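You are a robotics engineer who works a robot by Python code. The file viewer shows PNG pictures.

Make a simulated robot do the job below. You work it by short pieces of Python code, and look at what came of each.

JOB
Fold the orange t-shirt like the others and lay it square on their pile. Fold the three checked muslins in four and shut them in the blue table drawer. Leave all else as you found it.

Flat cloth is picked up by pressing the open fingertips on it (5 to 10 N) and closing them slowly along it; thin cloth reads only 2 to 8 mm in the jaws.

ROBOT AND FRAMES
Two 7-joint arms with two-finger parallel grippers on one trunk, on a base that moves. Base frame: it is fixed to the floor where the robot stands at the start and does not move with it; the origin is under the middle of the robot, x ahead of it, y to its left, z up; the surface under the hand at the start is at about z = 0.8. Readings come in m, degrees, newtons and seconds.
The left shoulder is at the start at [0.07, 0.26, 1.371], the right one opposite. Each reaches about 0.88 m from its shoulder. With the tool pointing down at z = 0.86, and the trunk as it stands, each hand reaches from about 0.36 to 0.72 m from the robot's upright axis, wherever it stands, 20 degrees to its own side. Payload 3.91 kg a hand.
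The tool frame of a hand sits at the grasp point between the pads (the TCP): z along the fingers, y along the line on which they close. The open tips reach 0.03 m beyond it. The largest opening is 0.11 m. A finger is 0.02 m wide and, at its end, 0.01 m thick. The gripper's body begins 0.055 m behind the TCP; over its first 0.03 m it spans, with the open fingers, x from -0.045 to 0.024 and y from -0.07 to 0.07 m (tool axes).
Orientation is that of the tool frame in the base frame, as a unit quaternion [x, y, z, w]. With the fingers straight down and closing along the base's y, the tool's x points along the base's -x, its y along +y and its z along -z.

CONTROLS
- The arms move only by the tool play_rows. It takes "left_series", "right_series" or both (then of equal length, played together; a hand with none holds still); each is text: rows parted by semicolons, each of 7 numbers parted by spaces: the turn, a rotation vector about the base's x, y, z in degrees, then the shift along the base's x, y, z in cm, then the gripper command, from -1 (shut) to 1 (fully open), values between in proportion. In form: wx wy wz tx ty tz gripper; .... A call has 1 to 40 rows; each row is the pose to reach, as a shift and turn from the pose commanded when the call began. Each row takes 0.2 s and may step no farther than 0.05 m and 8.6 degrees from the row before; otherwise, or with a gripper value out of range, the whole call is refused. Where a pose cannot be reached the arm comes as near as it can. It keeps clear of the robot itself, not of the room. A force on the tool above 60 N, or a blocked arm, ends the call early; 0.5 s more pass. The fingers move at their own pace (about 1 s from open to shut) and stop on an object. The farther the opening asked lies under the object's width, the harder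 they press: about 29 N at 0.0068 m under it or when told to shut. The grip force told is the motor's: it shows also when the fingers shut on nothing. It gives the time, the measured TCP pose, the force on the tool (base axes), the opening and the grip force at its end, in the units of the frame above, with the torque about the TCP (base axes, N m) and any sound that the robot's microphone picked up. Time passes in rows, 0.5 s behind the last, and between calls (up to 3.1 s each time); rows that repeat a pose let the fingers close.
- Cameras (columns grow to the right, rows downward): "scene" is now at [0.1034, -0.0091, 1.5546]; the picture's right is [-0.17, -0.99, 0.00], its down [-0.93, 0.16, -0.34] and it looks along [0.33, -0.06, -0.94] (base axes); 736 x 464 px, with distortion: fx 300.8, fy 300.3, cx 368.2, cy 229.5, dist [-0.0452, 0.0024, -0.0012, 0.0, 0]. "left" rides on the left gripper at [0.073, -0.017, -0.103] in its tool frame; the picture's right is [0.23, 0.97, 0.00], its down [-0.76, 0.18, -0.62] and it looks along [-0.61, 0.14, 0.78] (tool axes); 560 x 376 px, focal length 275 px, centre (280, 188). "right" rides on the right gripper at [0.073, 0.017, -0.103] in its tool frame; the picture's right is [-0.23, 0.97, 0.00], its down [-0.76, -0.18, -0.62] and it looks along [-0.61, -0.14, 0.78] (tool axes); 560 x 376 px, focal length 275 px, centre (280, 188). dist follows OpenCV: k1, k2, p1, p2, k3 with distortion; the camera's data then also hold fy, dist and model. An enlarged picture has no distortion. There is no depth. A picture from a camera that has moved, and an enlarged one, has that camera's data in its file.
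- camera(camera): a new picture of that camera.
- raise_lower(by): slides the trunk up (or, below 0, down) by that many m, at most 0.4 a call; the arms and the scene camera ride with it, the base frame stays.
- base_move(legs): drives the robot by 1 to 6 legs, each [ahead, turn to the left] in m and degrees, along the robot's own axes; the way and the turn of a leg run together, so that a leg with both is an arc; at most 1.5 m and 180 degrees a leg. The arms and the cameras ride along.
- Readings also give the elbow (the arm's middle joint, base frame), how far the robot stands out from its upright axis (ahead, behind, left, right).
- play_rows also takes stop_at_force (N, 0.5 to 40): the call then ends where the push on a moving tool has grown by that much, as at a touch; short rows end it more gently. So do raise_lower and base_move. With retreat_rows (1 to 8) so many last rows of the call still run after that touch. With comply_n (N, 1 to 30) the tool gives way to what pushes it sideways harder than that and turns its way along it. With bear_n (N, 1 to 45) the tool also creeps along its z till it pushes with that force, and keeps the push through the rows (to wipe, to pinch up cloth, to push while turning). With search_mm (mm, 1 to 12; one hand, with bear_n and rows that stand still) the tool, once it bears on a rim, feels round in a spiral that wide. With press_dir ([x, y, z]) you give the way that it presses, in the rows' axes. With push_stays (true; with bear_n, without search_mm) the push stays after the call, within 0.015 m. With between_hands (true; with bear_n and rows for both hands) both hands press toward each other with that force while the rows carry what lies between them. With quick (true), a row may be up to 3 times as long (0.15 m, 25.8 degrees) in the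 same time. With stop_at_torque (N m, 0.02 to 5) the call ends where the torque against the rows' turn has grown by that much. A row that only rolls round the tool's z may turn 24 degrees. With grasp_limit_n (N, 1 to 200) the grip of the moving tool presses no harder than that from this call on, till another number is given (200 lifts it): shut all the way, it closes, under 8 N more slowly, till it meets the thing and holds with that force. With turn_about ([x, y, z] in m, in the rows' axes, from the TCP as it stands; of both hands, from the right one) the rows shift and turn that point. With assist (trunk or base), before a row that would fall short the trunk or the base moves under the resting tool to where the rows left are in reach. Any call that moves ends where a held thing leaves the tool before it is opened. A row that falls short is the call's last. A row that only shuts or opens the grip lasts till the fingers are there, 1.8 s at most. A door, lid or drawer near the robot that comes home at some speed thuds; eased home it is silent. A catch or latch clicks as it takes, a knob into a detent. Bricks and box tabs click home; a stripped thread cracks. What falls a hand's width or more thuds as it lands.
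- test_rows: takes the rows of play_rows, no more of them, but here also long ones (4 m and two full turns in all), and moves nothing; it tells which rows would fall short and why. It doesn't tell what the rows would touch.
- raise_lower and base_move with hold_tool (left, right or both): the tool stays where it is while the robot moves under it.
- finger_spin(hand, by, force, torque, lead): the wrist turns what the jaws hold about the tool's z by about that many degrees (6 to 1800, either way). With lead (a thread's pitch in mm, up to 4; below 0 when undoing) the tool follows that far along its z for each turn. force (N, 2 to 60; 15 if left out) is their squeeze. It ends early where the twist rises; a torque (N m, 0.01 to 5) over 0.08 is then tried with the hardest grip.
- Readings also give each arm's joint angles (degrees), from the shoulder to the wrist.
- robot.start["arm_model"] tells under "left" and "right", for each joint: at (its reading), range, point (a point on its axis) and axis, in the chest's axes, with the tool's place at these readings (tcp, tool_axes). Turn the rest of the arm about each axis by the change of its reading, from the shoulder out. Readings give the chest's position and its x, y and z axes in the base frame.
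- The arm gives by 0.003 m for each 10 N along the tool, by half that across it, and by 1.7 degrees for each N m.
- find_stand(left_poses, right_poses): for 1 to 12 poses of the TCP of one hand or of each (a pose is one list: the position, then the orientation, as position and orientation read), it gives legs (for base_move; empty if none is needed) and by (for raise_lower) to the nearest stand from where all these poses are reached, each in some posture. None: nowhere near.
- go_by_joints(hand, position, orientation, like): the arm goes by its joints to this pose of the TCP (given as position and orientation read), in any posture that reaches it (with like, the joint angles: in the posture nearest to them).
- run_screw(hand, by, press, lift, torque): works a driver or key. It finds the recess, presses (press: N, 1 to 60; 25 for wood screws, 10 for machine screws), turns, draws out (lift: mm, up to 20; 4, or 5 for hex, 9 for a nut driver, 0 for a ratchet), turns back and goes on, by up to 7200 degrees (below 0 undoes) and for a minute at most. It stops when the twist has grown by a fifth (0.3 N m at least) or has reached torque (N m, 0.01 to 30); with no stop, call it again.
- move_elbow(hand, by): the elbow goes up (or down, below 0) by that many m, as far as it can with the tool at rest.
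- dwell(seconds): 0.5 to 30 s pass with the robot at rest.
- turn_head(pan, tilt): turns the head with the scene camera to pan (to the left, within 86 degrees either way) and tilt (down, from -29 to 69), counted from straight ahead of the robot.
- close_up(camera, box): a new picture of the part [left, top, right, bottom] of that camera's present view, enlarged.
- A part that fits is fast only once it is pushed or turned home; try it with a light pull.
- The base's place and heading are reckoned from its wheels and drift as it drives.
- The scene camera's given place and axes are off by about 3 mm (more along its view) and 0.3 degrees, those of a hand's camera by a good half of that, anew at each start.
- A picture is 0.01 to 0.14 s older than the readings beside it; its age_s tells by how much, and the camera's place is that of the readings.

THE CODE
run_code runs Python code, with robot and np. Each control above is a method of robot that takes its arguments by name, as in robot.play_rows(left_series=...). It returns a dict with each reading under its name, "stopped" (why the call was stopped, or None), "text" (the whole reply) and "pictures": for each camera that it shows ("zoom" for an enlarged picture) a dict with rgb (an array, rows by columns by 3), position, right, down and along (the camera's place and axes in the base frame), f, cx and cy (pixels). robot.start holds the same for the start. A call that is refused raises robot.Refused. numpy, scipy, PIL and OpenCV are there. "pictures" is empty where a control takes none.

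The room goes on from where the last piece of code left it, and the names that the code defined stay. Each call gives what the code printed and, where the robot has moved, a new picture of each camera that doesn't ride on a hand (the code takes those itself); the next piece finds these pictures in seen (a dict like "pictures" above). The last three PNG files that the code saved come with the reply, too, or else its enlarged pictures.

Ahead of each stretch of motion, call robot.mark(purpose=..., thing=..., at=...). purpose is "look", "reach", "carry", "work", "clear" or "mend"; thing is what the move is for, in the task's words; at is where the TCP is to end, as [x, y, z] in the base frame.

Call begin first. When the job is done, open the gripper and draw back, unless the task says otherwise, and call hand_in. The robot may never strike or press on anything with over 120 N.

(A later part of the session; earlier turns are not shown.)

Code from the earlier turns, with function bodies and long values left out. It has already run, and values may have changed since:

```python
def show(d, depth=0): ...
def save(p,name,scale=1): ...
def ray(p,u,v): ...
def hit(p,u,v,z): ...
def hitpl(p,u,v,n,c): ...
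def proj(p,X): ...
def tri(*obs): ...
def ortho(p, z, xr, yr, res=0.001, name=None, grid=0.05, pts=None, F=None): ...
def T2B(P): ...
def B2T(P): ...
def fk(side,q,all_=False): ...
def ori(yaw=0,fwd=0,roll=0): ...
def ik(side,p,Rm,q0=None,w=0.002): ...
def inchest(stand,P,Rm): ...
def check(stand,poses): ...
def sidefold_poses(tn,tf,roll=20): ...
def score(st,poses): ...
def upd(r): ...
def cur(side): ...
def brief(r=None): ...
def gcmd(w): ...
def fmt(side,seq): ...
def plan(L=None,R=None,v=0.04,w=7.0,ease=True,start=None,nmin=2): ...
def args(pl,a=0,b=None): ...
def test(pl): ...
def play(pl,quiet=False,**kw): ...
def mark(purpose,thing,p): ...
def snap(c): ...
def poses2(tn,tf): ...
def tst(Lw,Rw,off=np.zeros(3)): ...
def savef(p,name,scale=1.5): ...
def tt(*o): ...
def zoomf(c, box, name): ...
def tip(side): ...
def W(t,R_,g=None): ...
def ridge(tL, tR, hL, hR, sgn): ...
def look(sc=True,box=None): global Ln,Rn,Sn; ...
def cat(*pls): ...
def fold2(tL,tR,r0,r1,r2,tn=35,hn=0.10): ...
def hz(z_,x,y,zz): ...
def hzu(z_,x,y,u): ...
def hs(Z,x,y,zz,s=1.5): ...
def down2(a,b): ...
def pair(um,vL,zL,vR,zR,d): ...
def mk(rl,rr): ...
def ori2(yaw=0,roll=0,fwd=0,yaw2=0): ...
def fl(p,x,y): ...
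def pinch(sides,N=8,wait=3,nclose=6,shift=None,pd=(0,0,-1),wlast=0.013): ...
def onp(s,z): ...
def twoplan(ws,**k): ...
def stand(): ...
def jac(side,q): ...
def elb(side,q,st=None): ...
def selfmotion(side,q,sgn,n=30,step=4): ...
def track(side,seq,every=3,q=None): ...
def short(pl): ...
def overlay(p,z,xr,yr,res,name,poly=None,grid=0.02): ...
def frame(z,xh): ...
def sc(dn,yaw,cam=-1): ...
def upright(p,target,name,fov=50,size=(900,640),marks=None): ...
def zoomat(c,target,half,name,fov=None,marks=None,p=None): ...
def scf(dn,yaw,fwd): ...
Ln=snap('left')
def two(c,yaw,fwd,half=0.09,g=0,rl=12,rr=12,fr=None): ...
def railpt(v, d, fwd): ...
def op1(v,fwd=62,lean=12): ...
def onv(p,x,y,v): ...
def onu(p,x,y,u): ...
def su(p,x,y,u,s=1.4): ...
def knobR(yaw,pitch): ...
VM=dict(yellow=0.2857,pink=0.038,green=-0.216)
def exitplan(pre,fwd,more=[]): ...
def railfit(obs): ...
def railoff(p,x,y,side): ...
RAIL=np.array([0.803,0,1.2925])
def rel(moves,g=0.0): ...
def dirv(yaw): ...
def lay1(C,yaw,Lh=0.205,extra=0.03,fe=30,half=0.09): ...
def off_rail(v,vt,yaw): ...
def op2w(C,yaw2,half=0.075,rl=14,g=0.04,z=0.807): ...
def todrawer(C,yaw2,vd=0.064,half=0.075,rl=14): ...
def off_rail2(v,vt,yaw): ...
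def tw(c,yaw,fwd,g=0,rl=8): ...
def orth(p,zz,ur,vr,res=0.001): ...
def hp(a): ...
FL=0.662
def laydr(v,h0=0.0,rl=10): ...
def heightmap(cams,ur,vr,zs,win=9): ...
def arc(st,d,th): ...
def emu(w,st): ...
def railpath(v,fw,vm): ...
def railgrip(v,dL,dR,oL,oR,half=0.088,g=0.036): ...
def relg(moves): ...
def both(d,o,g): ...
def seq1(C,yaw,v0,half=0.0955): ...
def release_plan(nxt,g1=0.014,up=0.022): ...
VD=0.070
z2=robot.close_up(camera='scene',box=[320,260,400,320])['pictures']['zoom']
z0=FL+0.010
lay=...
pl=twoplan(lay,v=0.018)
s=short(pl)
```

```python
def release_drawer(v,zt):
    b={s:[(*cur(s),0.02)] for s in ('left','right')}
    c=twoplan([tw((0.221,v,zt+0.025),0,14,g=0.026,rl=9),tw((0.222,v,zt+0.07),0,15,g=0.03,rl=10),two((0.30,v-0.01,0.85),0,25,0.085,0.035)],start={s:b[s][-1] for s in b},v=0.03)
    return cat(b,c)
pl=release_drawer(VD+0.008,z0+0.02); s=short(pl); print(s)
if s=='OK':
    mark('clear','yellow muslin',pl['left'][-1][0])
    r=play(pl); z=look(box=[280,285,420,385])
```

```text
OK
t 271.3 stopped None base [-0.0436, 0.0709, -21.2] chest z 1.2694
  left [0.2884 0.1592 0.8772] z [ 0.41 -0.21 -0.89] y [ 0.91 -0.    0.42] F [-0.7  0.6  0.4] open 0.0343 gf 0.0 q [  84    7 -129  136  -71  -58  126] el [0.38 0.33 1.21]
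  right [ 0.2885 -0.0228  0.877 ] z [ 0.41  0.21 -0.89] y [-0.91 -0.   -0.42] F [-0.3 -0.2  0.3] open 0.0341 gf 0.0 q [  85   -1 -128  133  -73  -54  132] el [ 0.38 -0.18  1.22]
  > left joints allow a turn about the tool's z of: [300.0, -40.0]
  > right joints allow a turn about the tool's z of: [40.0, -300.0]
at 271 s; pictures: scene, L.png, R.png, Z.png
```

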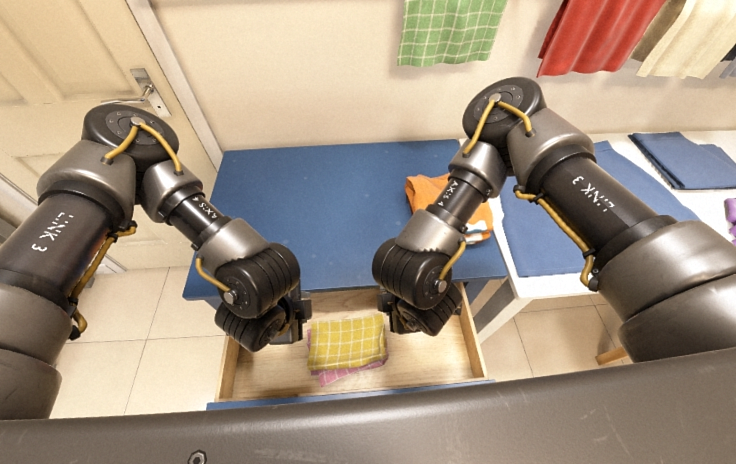

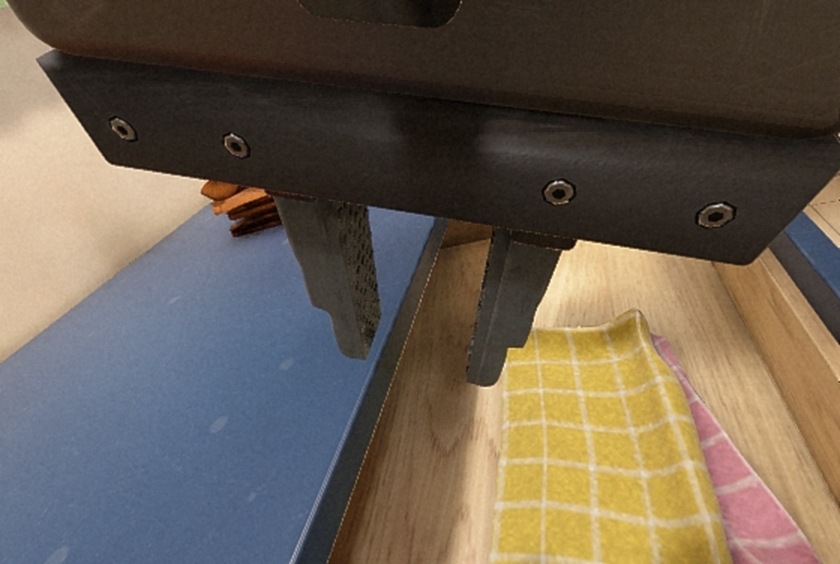

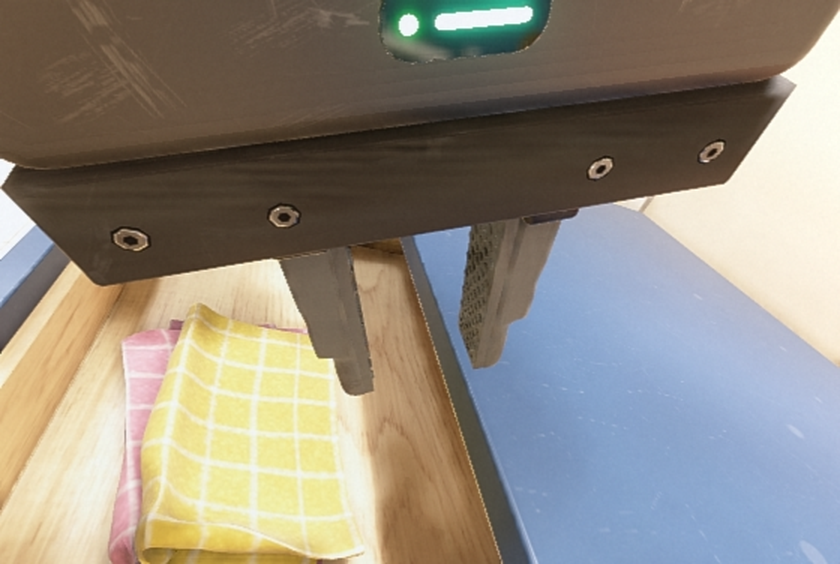

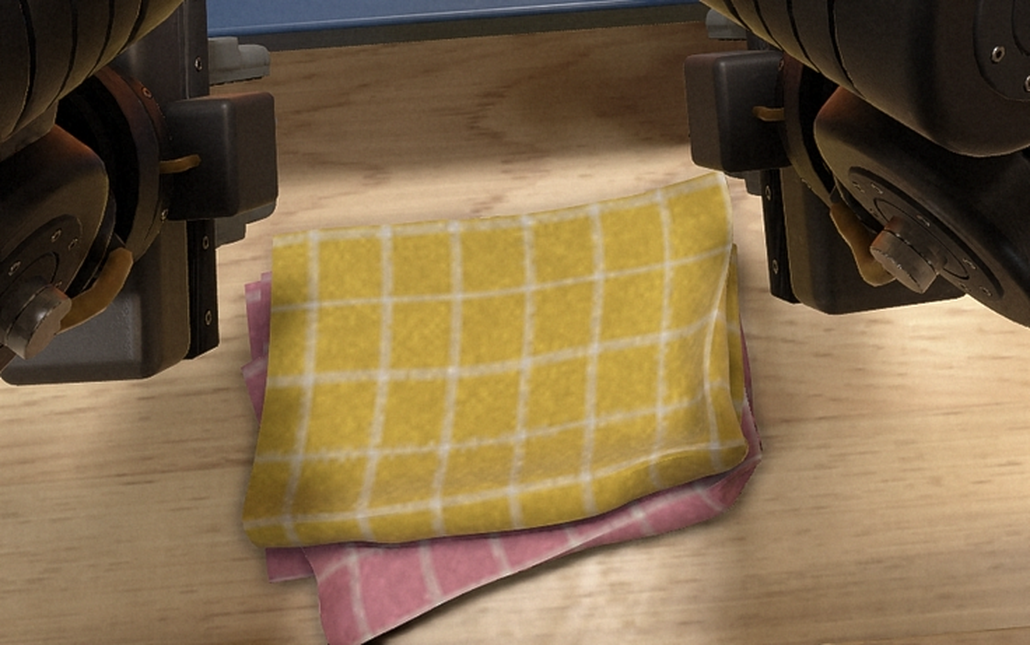

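```python
z3=robot.close_up(camera='scene',box=[290,300,410,395])['pictures']['zoom']
ortho(z3,0.675,(0.14,0.37),(-0.07,0.22),res=0.00035,name='O1.png',F=T2B,grid=0.02)
z4=robot.close_up(camera='scene',box=[295,315,355,395])['pictures']['zoom']; save(z4,'Z.png',1.4)
```

```text
at 271 s; pictures: O1.png, Z.png
```

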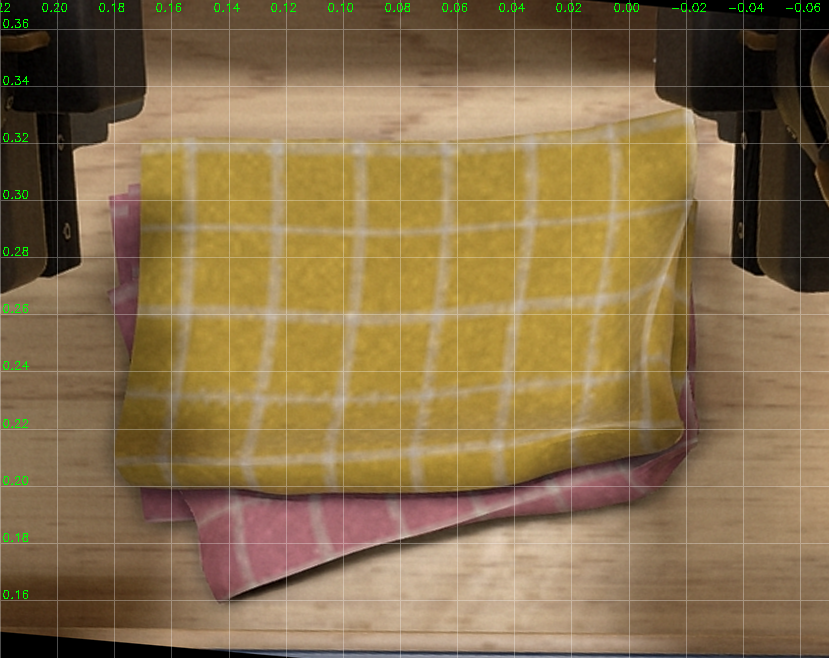

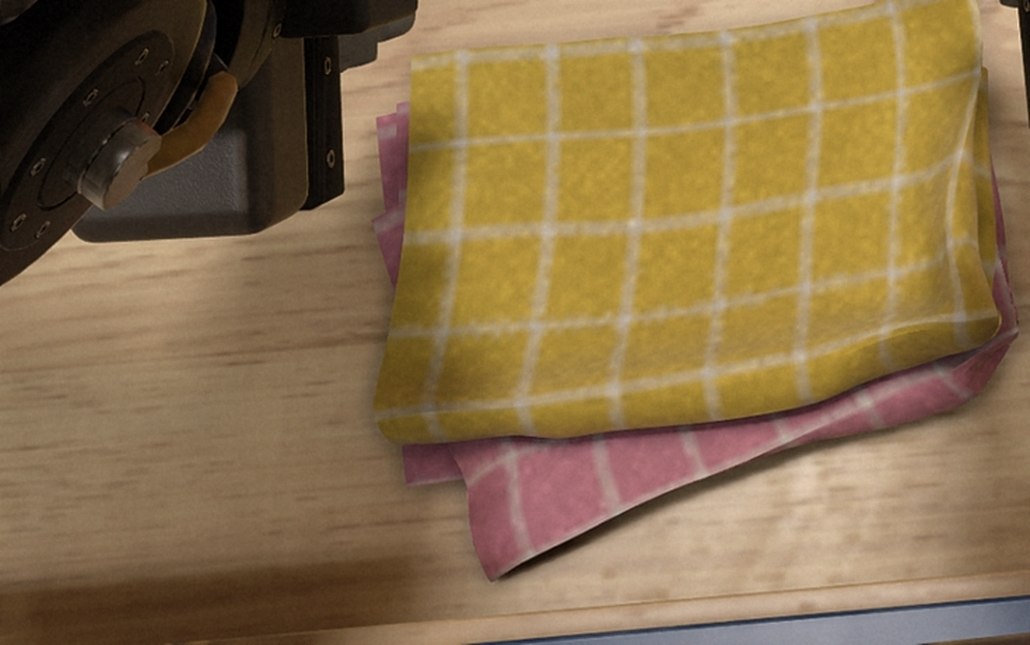

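```python
v=VM['green']; FW=52
print(stand())
def railpath2(v,fw):
    return [two((0.40,-0.04,0.925),-10,28,g=0.038),two((0.53,-0.10,1.01),-4,45,g=0.04),two((0.68,(-0.1+2*v)/3,1.20),0,56,g=0.04),two(railpt(v,-0.045,fw),0,fw,g=0.04)]
for d,th in ((0.08,-13),(0.10,-13),(0.10,-16),(0.12,-14)):
    st=arc(stand(),d,th)
    ws=railpath2(v,FW)+[two(railpt(v,0.017,FW),0,FW)]
    pl=twoplan([emu(w,st) for w in ws]); print(d,th,np.round(st,3),len(pl['left']),short(pl))
    g=ws[-1]; check(st,[('g','left',g[0][0],g[0][1]),('g','right',g[1][0],g[1][1])])
```

```text
(np.float64(-0.06646830875084746), np.float64(0.048027116630108196), np.float64(0.5), np.float64(1.2694))
0.08 -13 [  0.013   0.04  -12.5     1.269] 20 OK
g          left  err 0.0000 marg  15.0 [ 92  -8 -33  42 -53 -70   0] elbow [0.49 0.13 1.31]
g          right err 0.0000 marg  25.4 [ 88   2   7  34 -53 -66 -55] elbow [ 0.39 -0.33  1.29]
0.1 -13 [  0.033   0.038 -12.5     1.269] 20 left 3.. 4 joint 3, 4 at its end (1 is at the shoulder); short by 0.015 m and 1.0 degrees
g          left  err 0.0000 marg  14.1 [ 87  -9 -26  50 -56 -79   0] elbow [0.51 0.13 1.28]
g          right err 0.0000 marg  22.3 [ 85   1  12  42 -62 -72 -49] elbow [ 0.41 -0.33  1.27]
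0.1 -16 [  0.032   0.035 -15.5     1.269] 20 left 3.. 5 joint 3, 4 at its end (1 is at the shoulder); short by 0.033 m and 3.0 degrees
g          left  err 0.0000 marg  15.2 [ 81  -8 -17  60 -49 -88 -12] elbow [0.51 0.11 1.24]
g          right err 0.0000 marg  23.1 [ 88   0   5  35 -58 -65 -49] elbow [ 0.39 -0.34  1.29]
0.12 -14 [  0.052   0.034 -13.5     1.269] 21 left 2.. 6 joint 3, 4 at its end (1 is at the shoulder); short by 0.005 m and 0.0 degrees | right 3.. 5 joint 3, 4 at its end (1 is at the shoulder); short by 0.007 m and 1.0 degrees
g          left  err 0.0000 marg  11.7 [ 78 -11 -17  65 -43 -92 -18] elbow [0.52 0.1  1.22]
g          right err 0.0000 marg  22.6 [104  20 -74  51 -61  -5  11] elbow [ 0.38 -0.42  1.37]
at 271 s; pictures: scene
```

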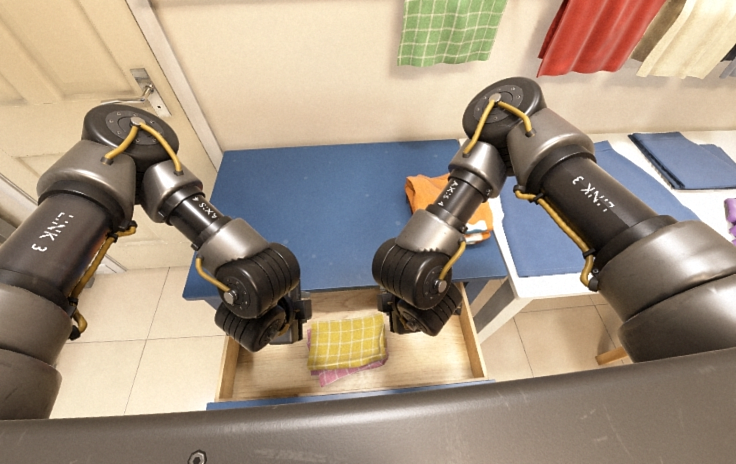

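```python
mark('reach','green muslin',two(railpt(v,0.015,FW),0,FW)[0][0])
r=upd(robot.base_move(legs=[[0.08,-13]])); brief(r); print(stand(),tip('left'),tip('right'))
pl=twoplan(railpath2(v,FW)); s=short(pl); print(s,short(twoplan(railpath2(v,FW)+[two(railpt(v,0.017,FW),0,FW)])))
print([np.round(q[0]+0.03*q[1][:,2],3) for q in pl['right'][:6]])
if s=='OK' and not r['stopped']:
    r=play(pl); look()
```

```text
t 272.9 stopped None base [0.026, 0.0321, -34.9] chest z 1.2694
  left [0.3837 0.0647 0.8768] z [ 0.35 -0.3  -0.89] y [ 0.89 -0.21  0.41] F [0.1 0.6 0.6] open 0.0343 gf 0.0 q [  84    6 -129  136  -71  -58  126] el [0.51 0.21 1.21]
  right [ 0.3414 -0.1121  0.8762] z [ 0.44  0.11 -0.89] y [-0.89  0.21 -0.42] F [-0.1 -0.3  0.3] open 0.0341 gf 0.1 q [  85   -1 -128  133  -73  -54  132] el [ 0.39 -0.28  1.22]
(np.float64(0.01340258190156651), np.float64(0.039343751706869566), np.float64(-13.2), np.float64(1.2694)) [0.394  0.0559 0.8501] [ 0.3547 -0.1089  0.8495]
OK OK
[array([ 0.358, -0.112,  0.864]), array([ 0.367, -0.118,  0.892]), array([ 0.383, -0.128,  0.924]), array([ 0.408, -0.14 ,  0.946]), array([ 0.441, -0.155,  0.965]), array([ 0.477, -0.17 ,  0.982])]
t 277.2 stopped None base [0.026, 0.0321, -34.9] chest z 1.2689
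  left [ 0.7437 -0.1195  1.3388] z [ 0.77 -0.21 -0.6 ] y [ 0.62 -0.    0.79] F [0.  0.2 0.3] open 0.0403 gf 0.1 q [ 128   -7 -121   57  -56    3   77] el [0.42 0.14 1.49]
  right [ 0.7438 -0.3116  1.3393] z [ 0.77  0.21 -0.6 ] y [-0.62 -0.   -0.79] F [-0.7 -0.3  0.4] open 0.0411 gf 0.0 q [ 117   21 -100   55  -51   11   26] el [ 0.31 -0.41  1.43]
  > left joints allow a turn about the tool's z of: [270.0, -290.0]
  > right joints allow a turn about the tool's z of: [360.0, -230.0]
at 277 s; pictures: scene, L.png, R.png
```

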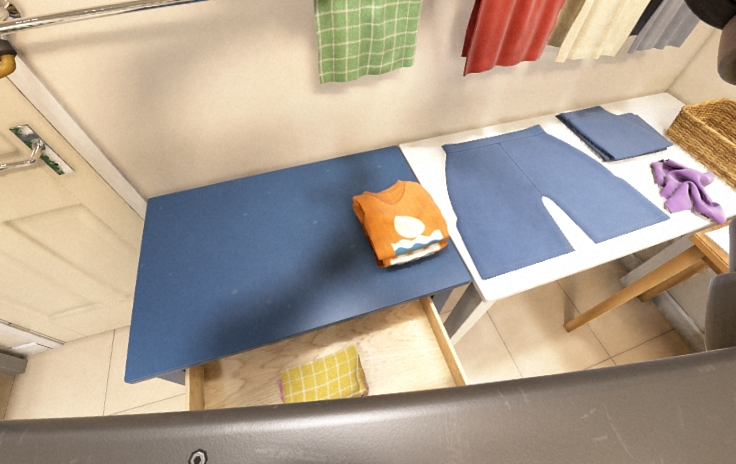

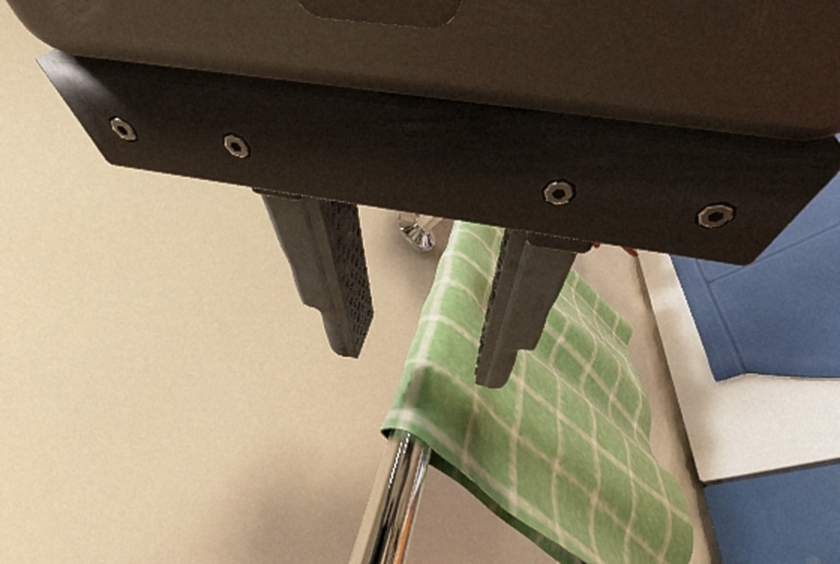

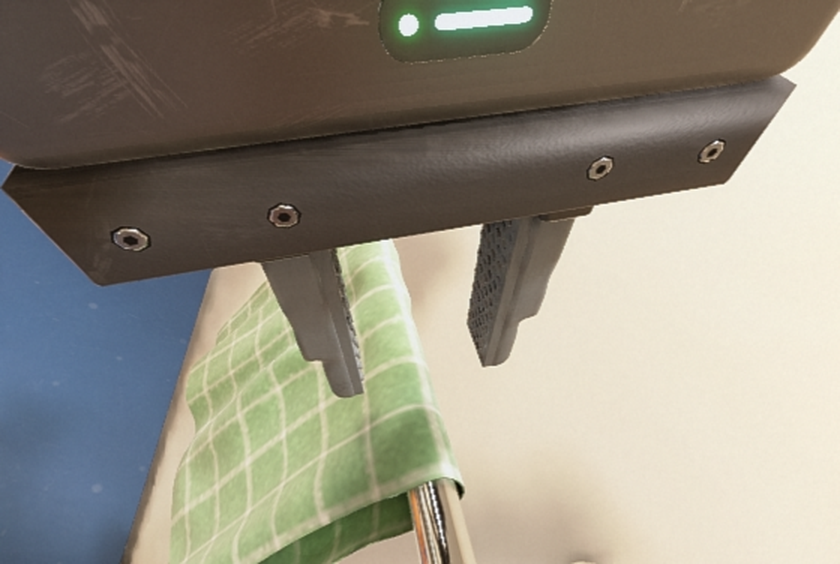

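```python
zl=zoomf('left',[300,390,510,530],'L.png'); zr2=zoomf('right',[330,424,540,564],'R.png')
print('L',railoff(Ln,362,520,'left'),railoff(Ln,411,526,'left'),'cloth',railoff(Ln,381,431,'left'),railoff(Ln,430,447,'left'))
print('R',railoff(Rn,417,535,'right'),railoff(Rn,466,528,'right'),'cloth',railoff(Rn,464,486,'right'),railoff(Rn,406,491,'right'))
print(tip('left'),tip('right'))
print('table corner',hs(Sn,125,378,0.8,1),hs(Sn,472,279,0.8,1))
```

```text
L (0.0081, -0.0827) (-0.0095, -0.085) cloth (0.0117, -0.1179) (-0.0101, -0.1161)
R (-0.0131, -0.3486) (0.0042, -0.3506) cloth (0.0078, -0.3365) (-0.0139, -0.333)
[ 0.7668 -0.1257  1.3207] [ 0.7669 -0.3054  1.3212]
table corner [0.373 0.458 0.8  ] [ 0.351 -0.336  0.8  ]
at 277 s; pictures: L.png, R.png
```

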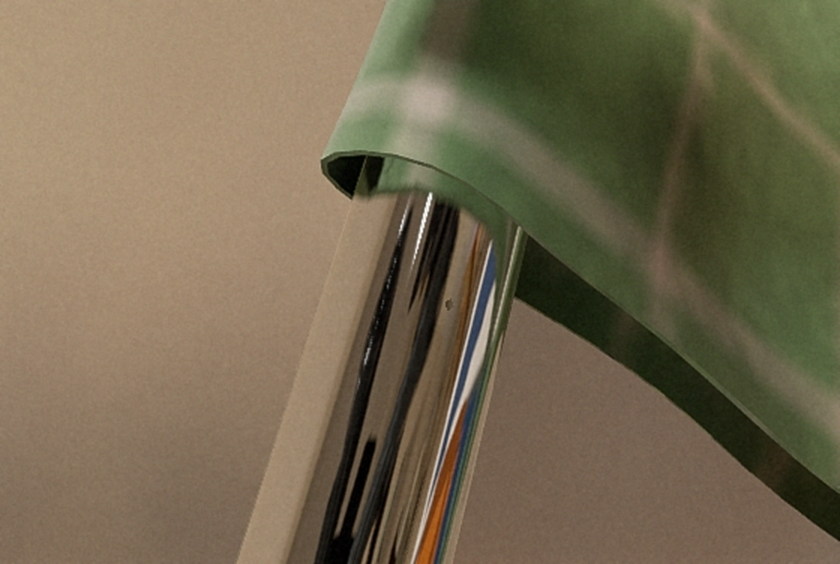

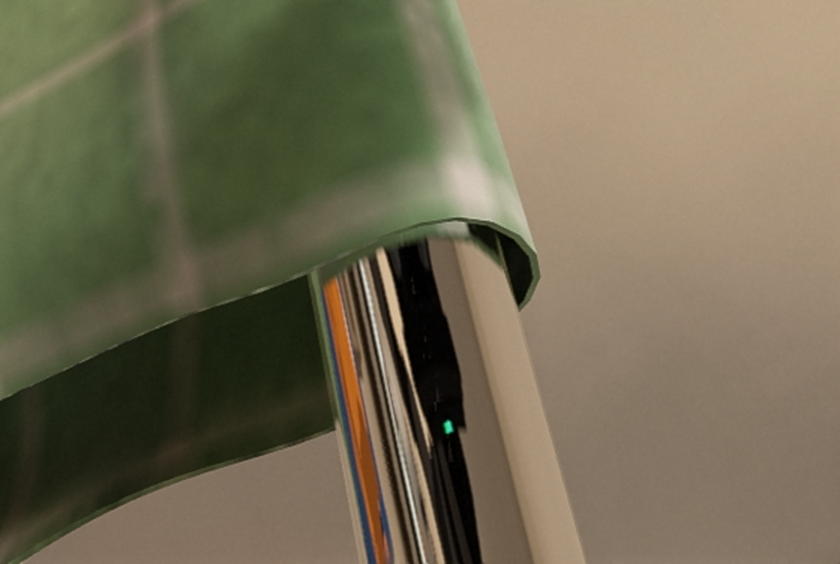

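```python
a_=np.radians(FW); ZT=np.array([np.sin(a_),0,-np.cos(a_)]); YT=np.array([np.cos(a_),0,np.sin(a_)])
vg=-0.226
pl=twoplan([railgrip(vg,-0.018,-0.02,0.001,-0.002,g=0.04),railgrip(vg,0.015,0.013,-0.0002,-0.0035)],v=0.02); s=short(pl); print(s,len(pl['left']))
if s=='OK':
    for k in pl: pl[k]+=[(pl[k][-1][0],pl[k][-1][1],0.0)]
    r=play(pl,grasp_limit_n=5)
    zl=zoomf('left',[290,270,530,430],'L.png'); zr2=zoomf('right',[310,280,550,440],'R.png')
```

```text
OK 6
t 281.2 stopped None base [0.026, 0.0321, -34.9] chest z 1.2689
  left [ 0.7915 -0.1317  1.3002] z [ 0.77 -0.21 -0.6 ] y [ 0.61 -0.    0.79] F [-1.6  0.9  0.3] open 0.02 gf 5.8 q [ 120  -12 -126   41  -52    7   70] el [0.43 0.1  1.44]
  right [ 0.7875 -0.321   1.3002] z [ 0.77  0.21 -0.6 ] y [-0.61  0.01 -0.79] F [ 0.4 -0.6  3.1] open 0.02 gf 6.7 q [ 112   14 -104   39  -46   18   21] el [ 0.35 -0.37  1.4 ]
  > left joints allow a turn about the tool's z of: [260.0, -270.0]
  > right joints allow a turn about the tool's z of: [360.0, -230.0]
at 281 s; pictures: scene, L.png, R.png
```

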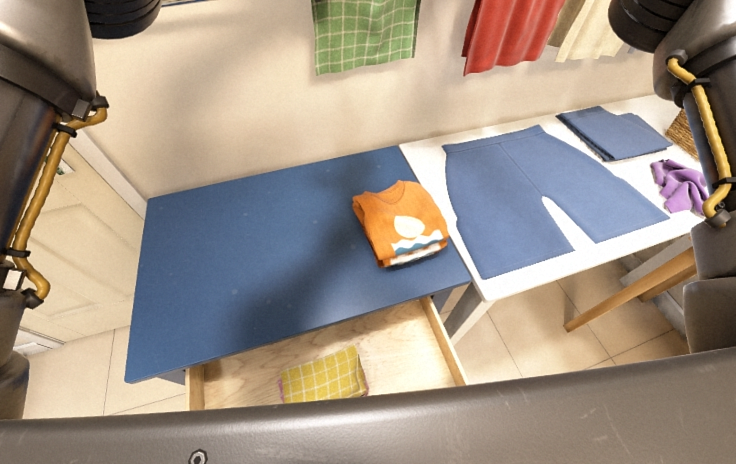

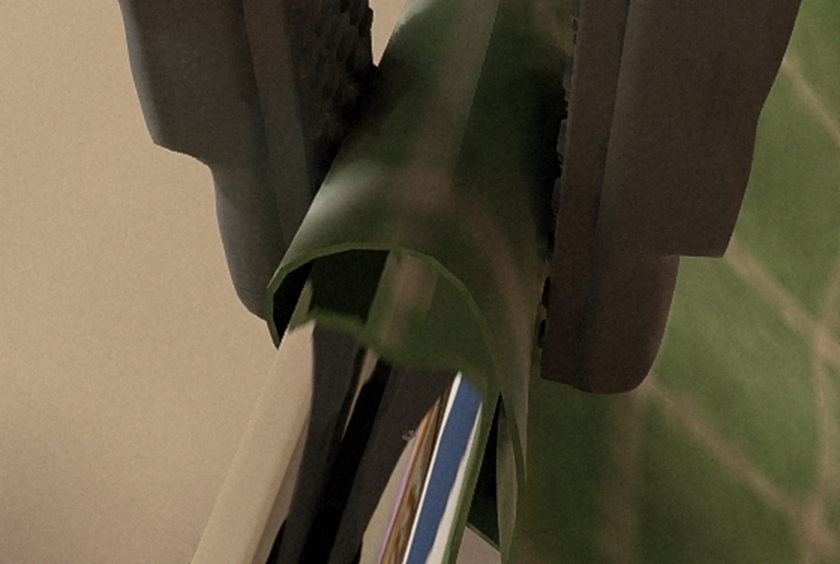

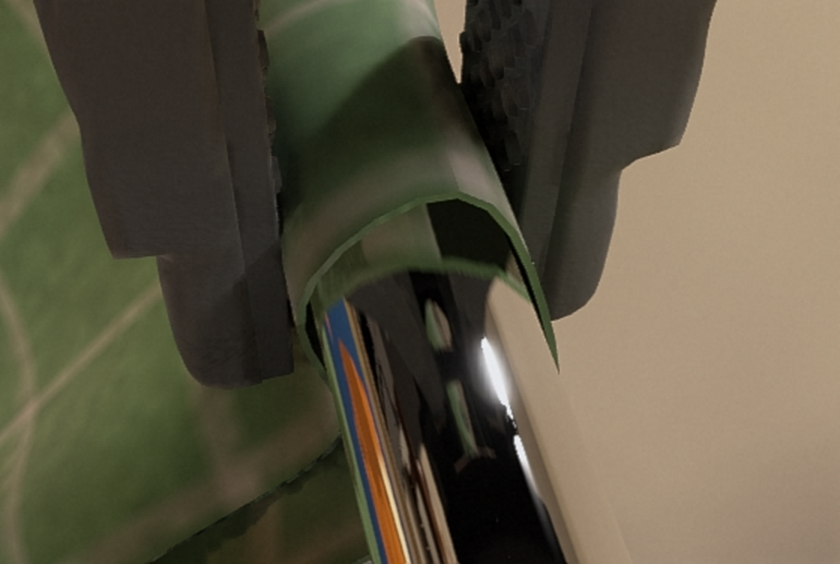

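```python
mark('work','green muslin',cur('left')[0]-0.03*ZT)
ds=list(np.arange(0.002,0.0251,0.002))+[0.027,0.031]
mv=[(-d*ZT,-d*ZT+0.0003*YT) for d in ds]
r=upd(robot.play_rows(**rel(mv),grasp_limit_n=10)); brief(r)
zl=zoomf('left',[320,290,530,430],'L.png'); zr2=zoomf('right',[320,290,530,430],'R.png')
```

```text
t 285.3 stopped stopped in row 14 (left hand): the held thing left the tool; the commanded pose is now the measured one base [0.026, 0.0321, -34.9] chest z 1.269
  left [ 0.7667 -0.1322  1.3213] z [ 0.77 -0.21 -0.6 ] y [0.61 0.   0.79] F [-0.6  0.3  0.5] open 0.0 gf 6.3 q [ 124  -10 -122   48  -55    4   73] el [0.43 0.11 1.46]
  right [ 0.7616 -0.3197  1.3194] z [ 0.77  0.21 -0.6 ] y [-0.61  0.   -0.79] F [-2.4  0.   1.9] open 0.0023 gf 9.7 q [ 114   19 -101   49  -49   13   23] el [ 0.33 -0.4   1.41]
  > left joints allow a turn about the tool's z of: [260.0, -270.0]
  > right joints allow a turn about the tool's z of: [360.0, -230.0]
  > stopped in row 14 (left hand): the held thing left the tool; the commanded pose is now the measured one
at 286 s; pictures: scene, L.png, R.png
```

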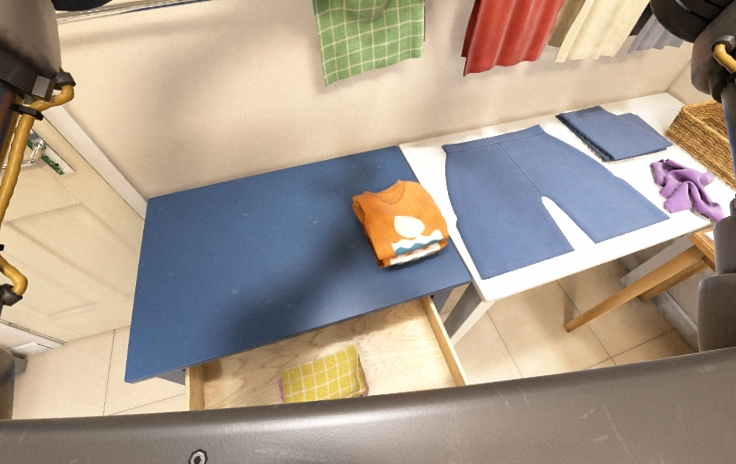

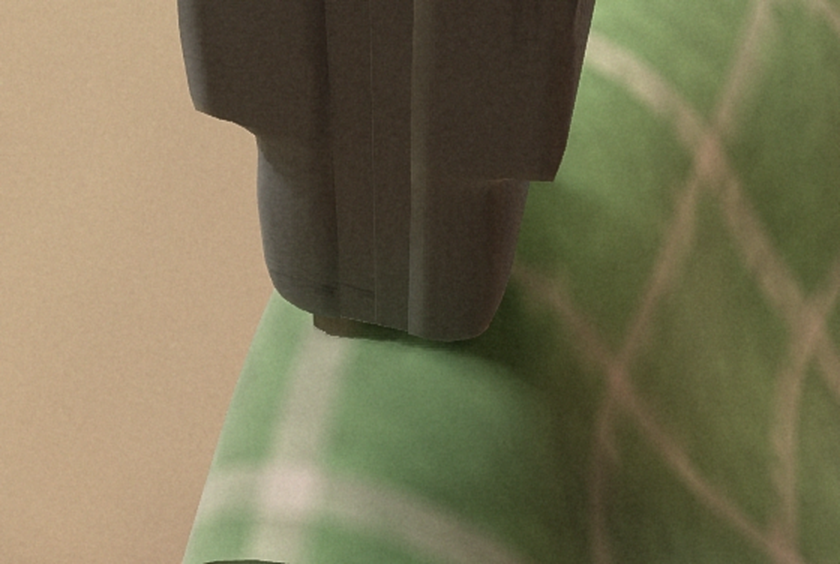

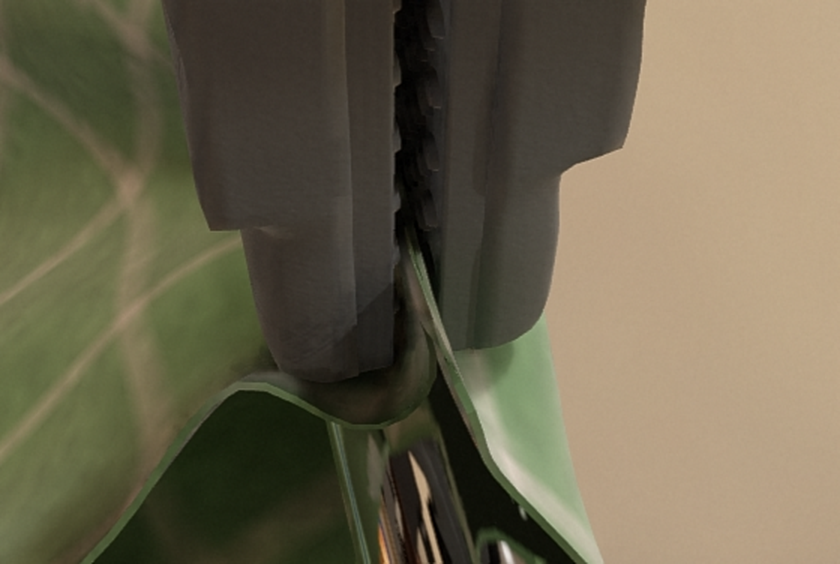

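```python
look(); print(tip('left'),tip('right'))
for s in ('left','right'): print(s,'depth',(tip(s)-RAIL)@ZT,'off',(tip(s)-RAIL)@YT)
```

```text
[ 0.7898 -0.1385  1.3033] [ 0.7847 -0.3134  1.3014]
left depth -0.01700179999360948 off 0.00040086736443156035
right depth -0.019870528167719524 off -0.00425021953140174
at 287 s; pictures: L.png, R.png
```

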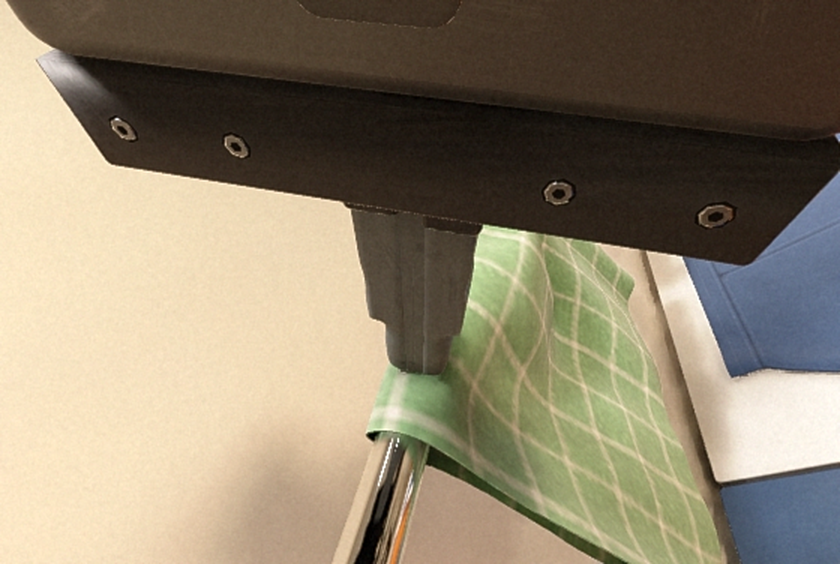

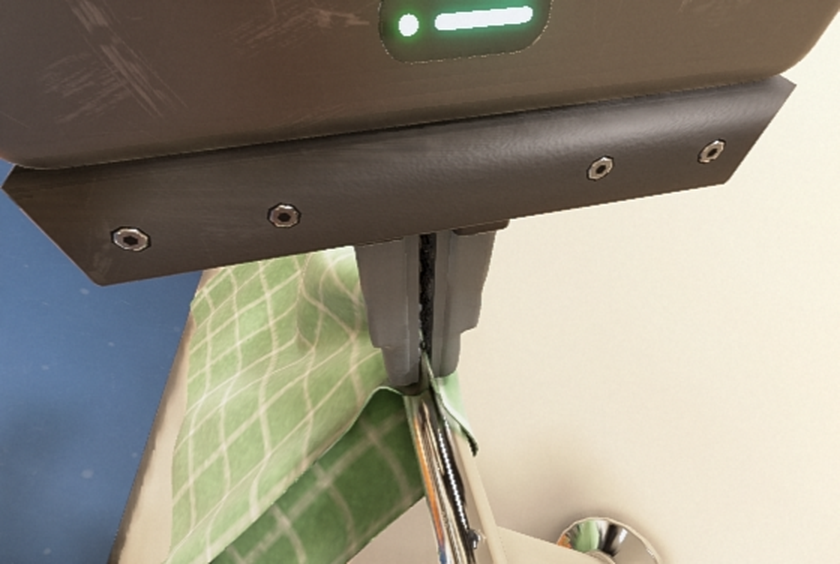

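```python
mark('mend','green muslin',railgrip(vg,0.012,0.013,0,0)[0][0])
pL,RL_=cur('left')
wl=two(railpt(vg,0.012,FW)+0.0001*YT,0,FW,0.086,0.036)[0]
a={'left':[(pL-0.003*ZT,RL_,0.012),(pL-0.004*ZT,RL_,0.036),(pL-0.004*ZT,RL_,0.036)]}
b=plan(L=[wl],v=0.012,start={'left':a['left'][-1]}); b['left']+=[(wl[0],wl[1],0.0)]
pl=cat(a,b); s=short(pl); print(s,len(pl['left']))
if s=='OK':
    r=play(a,quiet=True,grasp_limit_n=200)
    r=play(b,grasp_limit_n=5)
    zl=zoomf('left',[290,270,530,430],'L.png')
```

```text
OK 9
t 291.2 stopped None base [0.0259, 0.0322, -34.9] chest z 1.2689
  left [ 0.7891 -0.1338  1.3029] z [ 0.77 -0.21 -0.6 ] y [ 0.62 -0.    0.79] F [-2.6  0.6  0.4] open 0.0216 gf 4.1 q [ 120  -12 -124   40  -53    6   69] el [0.43 0.1  1.44]
  right [ 0.7615 -0.3201  1.3193] z [ 0.77  0.21 -0.6 ] y [-0.61  0.   -0.79] F [-2.5  0.1  1.8] open 0.0023 gf 8.5 q [ 114   19 -101   49  -49   13   23] el [ 0.33 -0.4   1.41]
  > left joints allow a turn about the tool's z of: [260.0, -270.0]
at 291 s; pictures: scene, L.png
```

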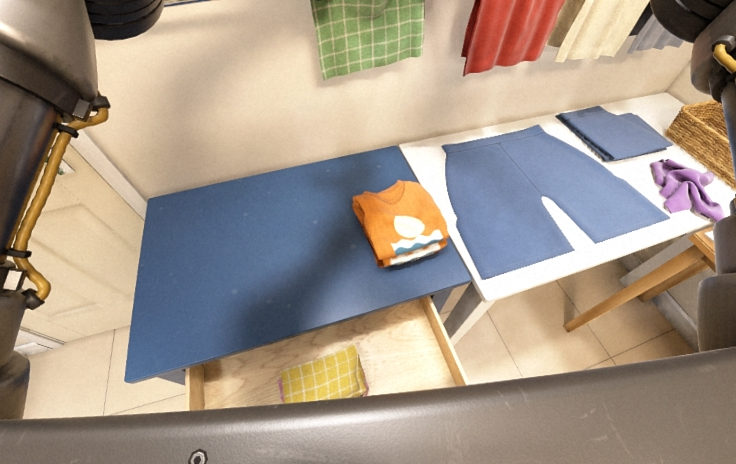

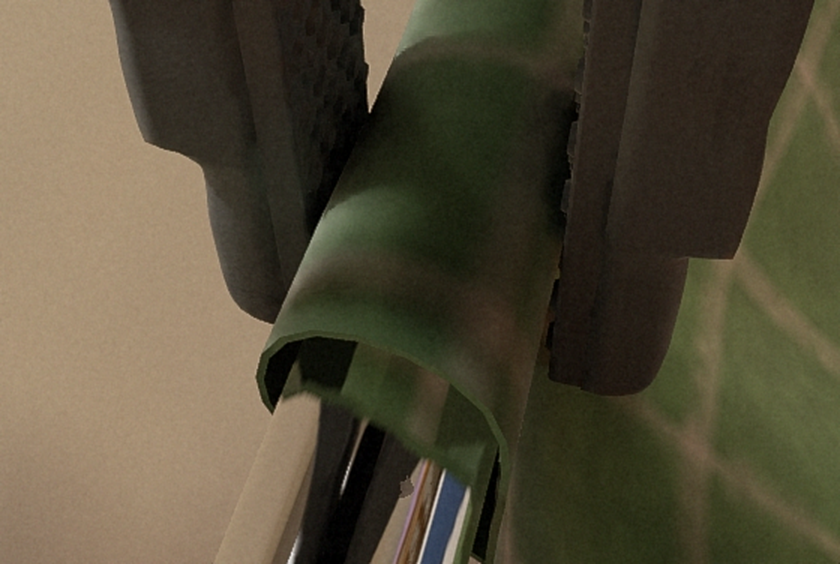

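```python
ds=[0.002,0.005,0.008,0.011,0.014]+list(np.arange(0.016,0.0266,0.0013))+[0.0264]
mv=[(-d*ZT-0.0002*YT,np.zeros(3)) for d in ds]
r=upd(robot.play_rows(left_series=rel(mv)['left_series'],grasp_limit_n=13)); brief(r)
zl=zoomf('left',[320,290,530,430],'L.png')
```

```text
t 294.7 stopped None base [0.026, 0.0321, -34.9] chest z 1.269
  left [ 0.768  -0.1336  1.3215] z [ 0.77 -0.21 -0.6 ] y [0.61 0.   0.79] F [-2.4  0.3  1.7] open 0.0109 gf 11.5 q [ 123  -10 -121   47  -55    4   72] el [0.43 0.11 1.46]
  right [ 0.7614 -0.3201  1.3193] z [ 0.77  0.21 -0.6 ] y [-0.61  0.   -0.79] F [-1.7 -0.3  1.1] open 0.0023 gf 9.1 q [ 114   19 -101   49  -49   13   23] el [ 0.33 -0.4   1.41]
  > left joints allow a turn about the tool's z of: [260.0, -270.0]
at 295 s; pictures: scene, L.png
```

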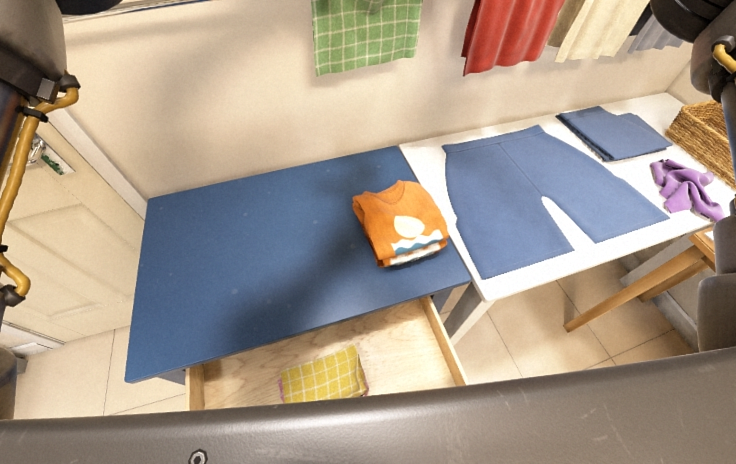

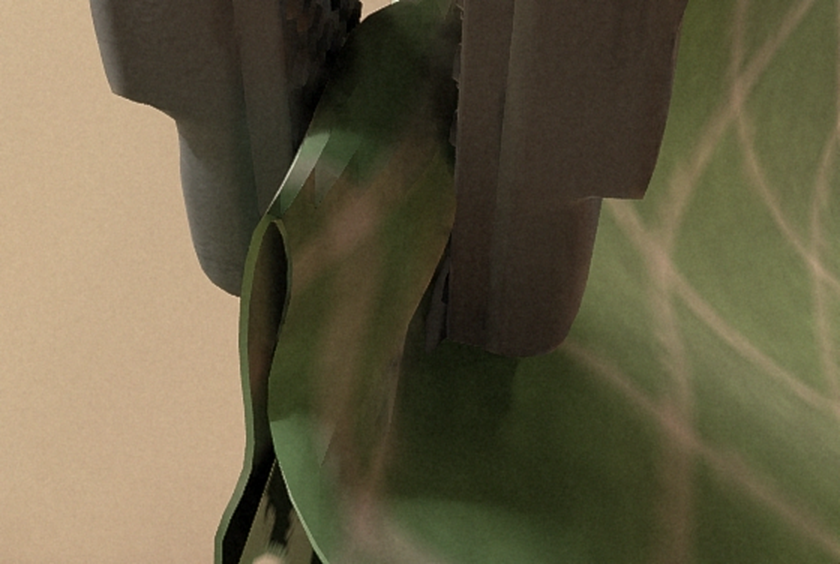

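```python
mv=[(-d*ZT,-d*ZT*0.7) for d in (0.0008,0.0016,0.0026,0.004,0.006,0.006)]
r=upd(robot.play_rows(**rel(mv),grasp_limit_n=200)); brief(r)
zl=zoomf('left',[320,290,530,430],'L.png'); zr2=zoomf('right',[320,290,530,430],'R.png')
```

```text
t 298.1 stopped None base [0.026, 0.0321, -34.9] chest z 1.2689
  left [ 0.7646 -0.1341  1.3237] z [ 0.77 -0.21 -0.61] y [0.62 0.   0.78] F [0.  0.5 0.1] open 0.0091 gf 28.9 q [ 124  -10 -121   47  -56    4   72] el [0.43 0.11 1.46]
  right [ 0.7599 -0.3202  1.3206] z [ 0.77  0.21 -0.6 ] y [-0.61  0.   -0.79] F [-0.5 -0.2  0.5] open 0.0023 gf 9.1 q [ 114   19 -100   50  -49   12   23] el [ 0.33 -0.4   1.42]
  > left joints allow a turn about the tool's z of: [260.0, -270.0]
  > right joints allow a turn about the tool's z of: [360.0, -230.0]
at 298 s; pictures: scene, L.png, R.png
```

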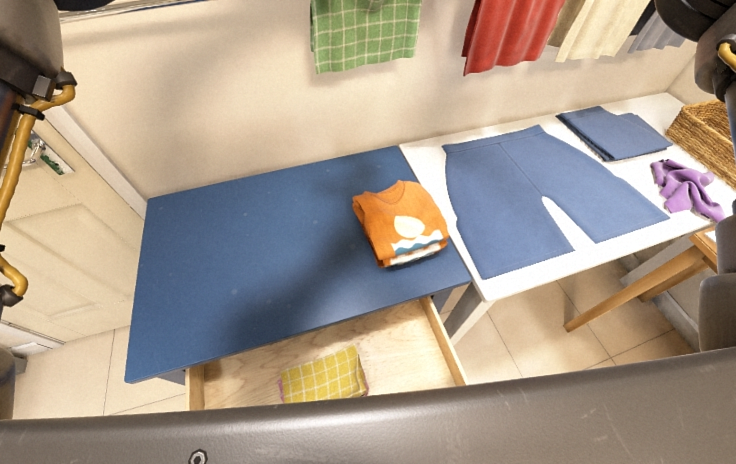

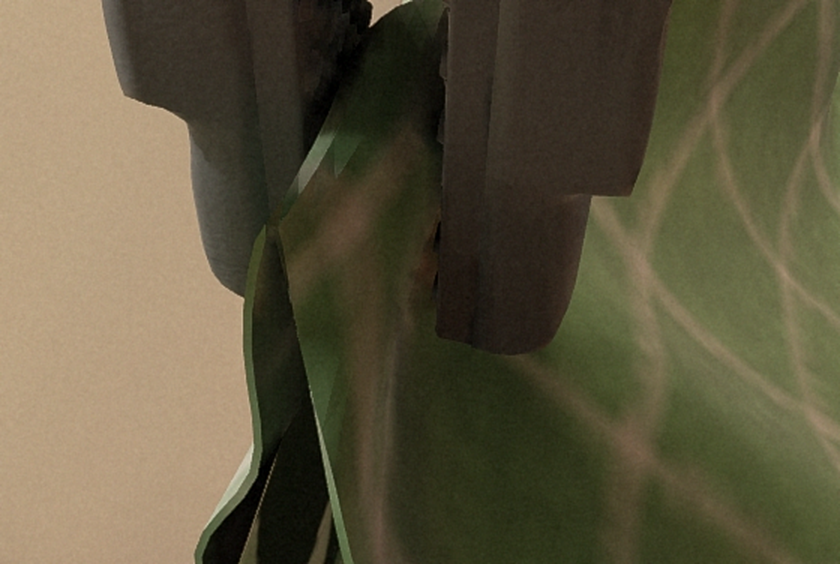

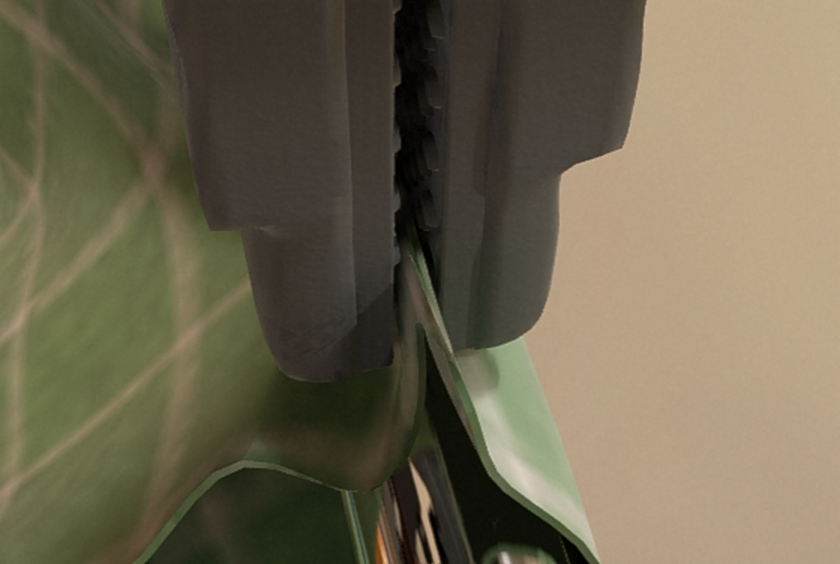

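```python
HG=float(np.linalg.norm(tip('left')-tip('right'))/2); print(HG)
vg=-0.226
o=[two((0.742,vg,1.345),0,58,HG),two((0.68,vg+0.02,1.345),-5,62,HG+0.002),two((0.60,vg+0.045,1.31),-8,62,HG+0.004)]
a=twoplan(o,v=0.032); print(short(a),len(a['left']))
def skew(ws,yaw,dl=0.012):
    out=[]
    for w,f in zip(ws,(0,0.15,0.6,1,1)):
        d=dl*(f*dirv(yaw)-(1-f)*np.array([0,0,1.])); out.append(((w[0][0]+d,w[0][1],w[0][2]),w[1]))
    return out
for th in (20,26):
  st=arc(stand(),0,th)
  for yaw,C in ((55,(0.55,0.19)),(50,(0.55,0.18))):
    l1=skew(lay1(C,yaw,Lh=0.195,half=HG+0.007),yaw); y2=yaw-90
    mid=two((0.63,0.22,1.17),yaw*0.7,52,HG+0.006)
    b=twoplan([emu(w,st) for w in [mid]+l1],start={s:a[s][-1] for s in a})
    c=twoplan([emu(w,st) for w in [two((C[0]-0.04,C[1]-0.04,0.87),yaw-35,16,0.09,0.045),op2w(C,y2,0.069,3,z=0.85),op2w(C,y2,0.069,3),op2w(C,y2,0.069,3,z=0.93)]],start={s:b[s][-1] for s in b})
    print(th,yaw,C,short(cat(a,b)),'||',short(cat(a,b,c)))
```

```text
0.08683160553139242
OK 10
20 55 (0.55, 0.19) left 29.. 31 joint 5, 7 at its end (1 is at the shoulder); short by 0.036 m and 1.0 degrees || left 15.. 16 joint 5, 7 at its end (1 is at the shoulder); short by 0.048 m and 2.0 degrees
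20 50 (0.55, 0.18) left 29.. 30 joint 5, 7 at its end (1 is at the shoulder); short by 0.01 m and 0.0 degrees || left 15..15 joint 5, 7 at its end (1 is at the shoulder); short by 0.022 m and 0.0 degrees
26 55 (0.55, 0.19) OK || OK
26 50 (0.55, 0.18) OK || OK
at 298 s; pictures: scene
```

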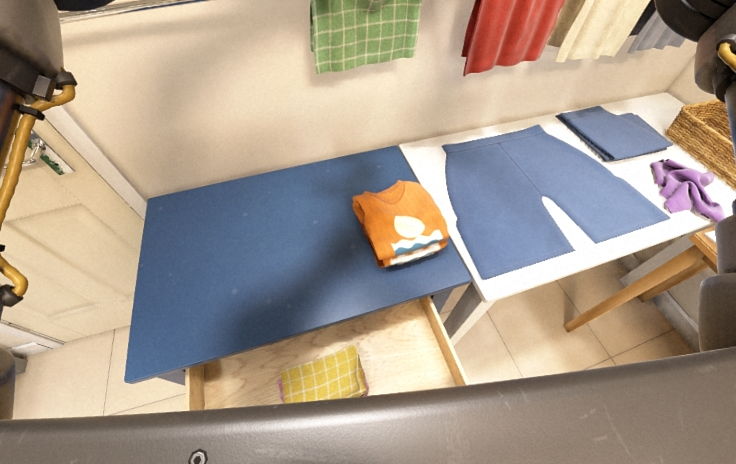

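```python
o=[two((0.742,vg,1.345),0,58,HG),two((0.67,vg+0.02,1.345),-5,62,HG+0.002),two((0.585,vg+0.05,1.275),-8,62,HG+0.004)]
a=twoplan(o,v=0.032); s=short(a); print(s)
st=arc(stand(),0,26); C1=(0.55,0.19); YW=53
l1=skew(lay1(C1,YW,Lh=0.195,half=HG+0.007),YW); mid=two((0.63,0.22,1.17),YW*0.7,52,HG+0.006)
s2=short(cat(a,twoplan([emu(w,st) for w in [mid]+l1],start={k:a[k][-1] for k in a}))); print(s2)
if s=='OK' and s2=='OK':
    mark('carry','green muslin',l1[-1][0][0])
    r=play(a); z=look(box=[230,0,490,180])
```

```text
OK
OK
t 300.9 stopped None base [0.026, 0.0321, -34.9] chest z 1.2685
  left [ 0.5722 -0.0762  1.2888] z [ 0.83 -0.33 -0.45] y [ 0.46 -0.07  0.89] F [-0.   0.3  0.4] open 0.0091 gf 28.9 q [ 138    2 -113  115  -68  -26  112] el [0.4  0.2  1.54]
  right [ 0.5457 -0.2692  1.2888] z [ 0.88  0.09 -0.46] y [-0.47  0.07 -0.88] F [-0.6 -0.1  0.5] open 0.0023 gf 9.3 q [121  42 -95 124 -62 -29  68] el [ 0.22 -0.51  1.42]
  > left joints allow a turn about the tool's z of: [290.0, -60.0]
  > right joints allow a turn about the tool's z of: [100.0, -240.0]
at 302 s; pictures: scene, L.png, R.png, Z.png
```

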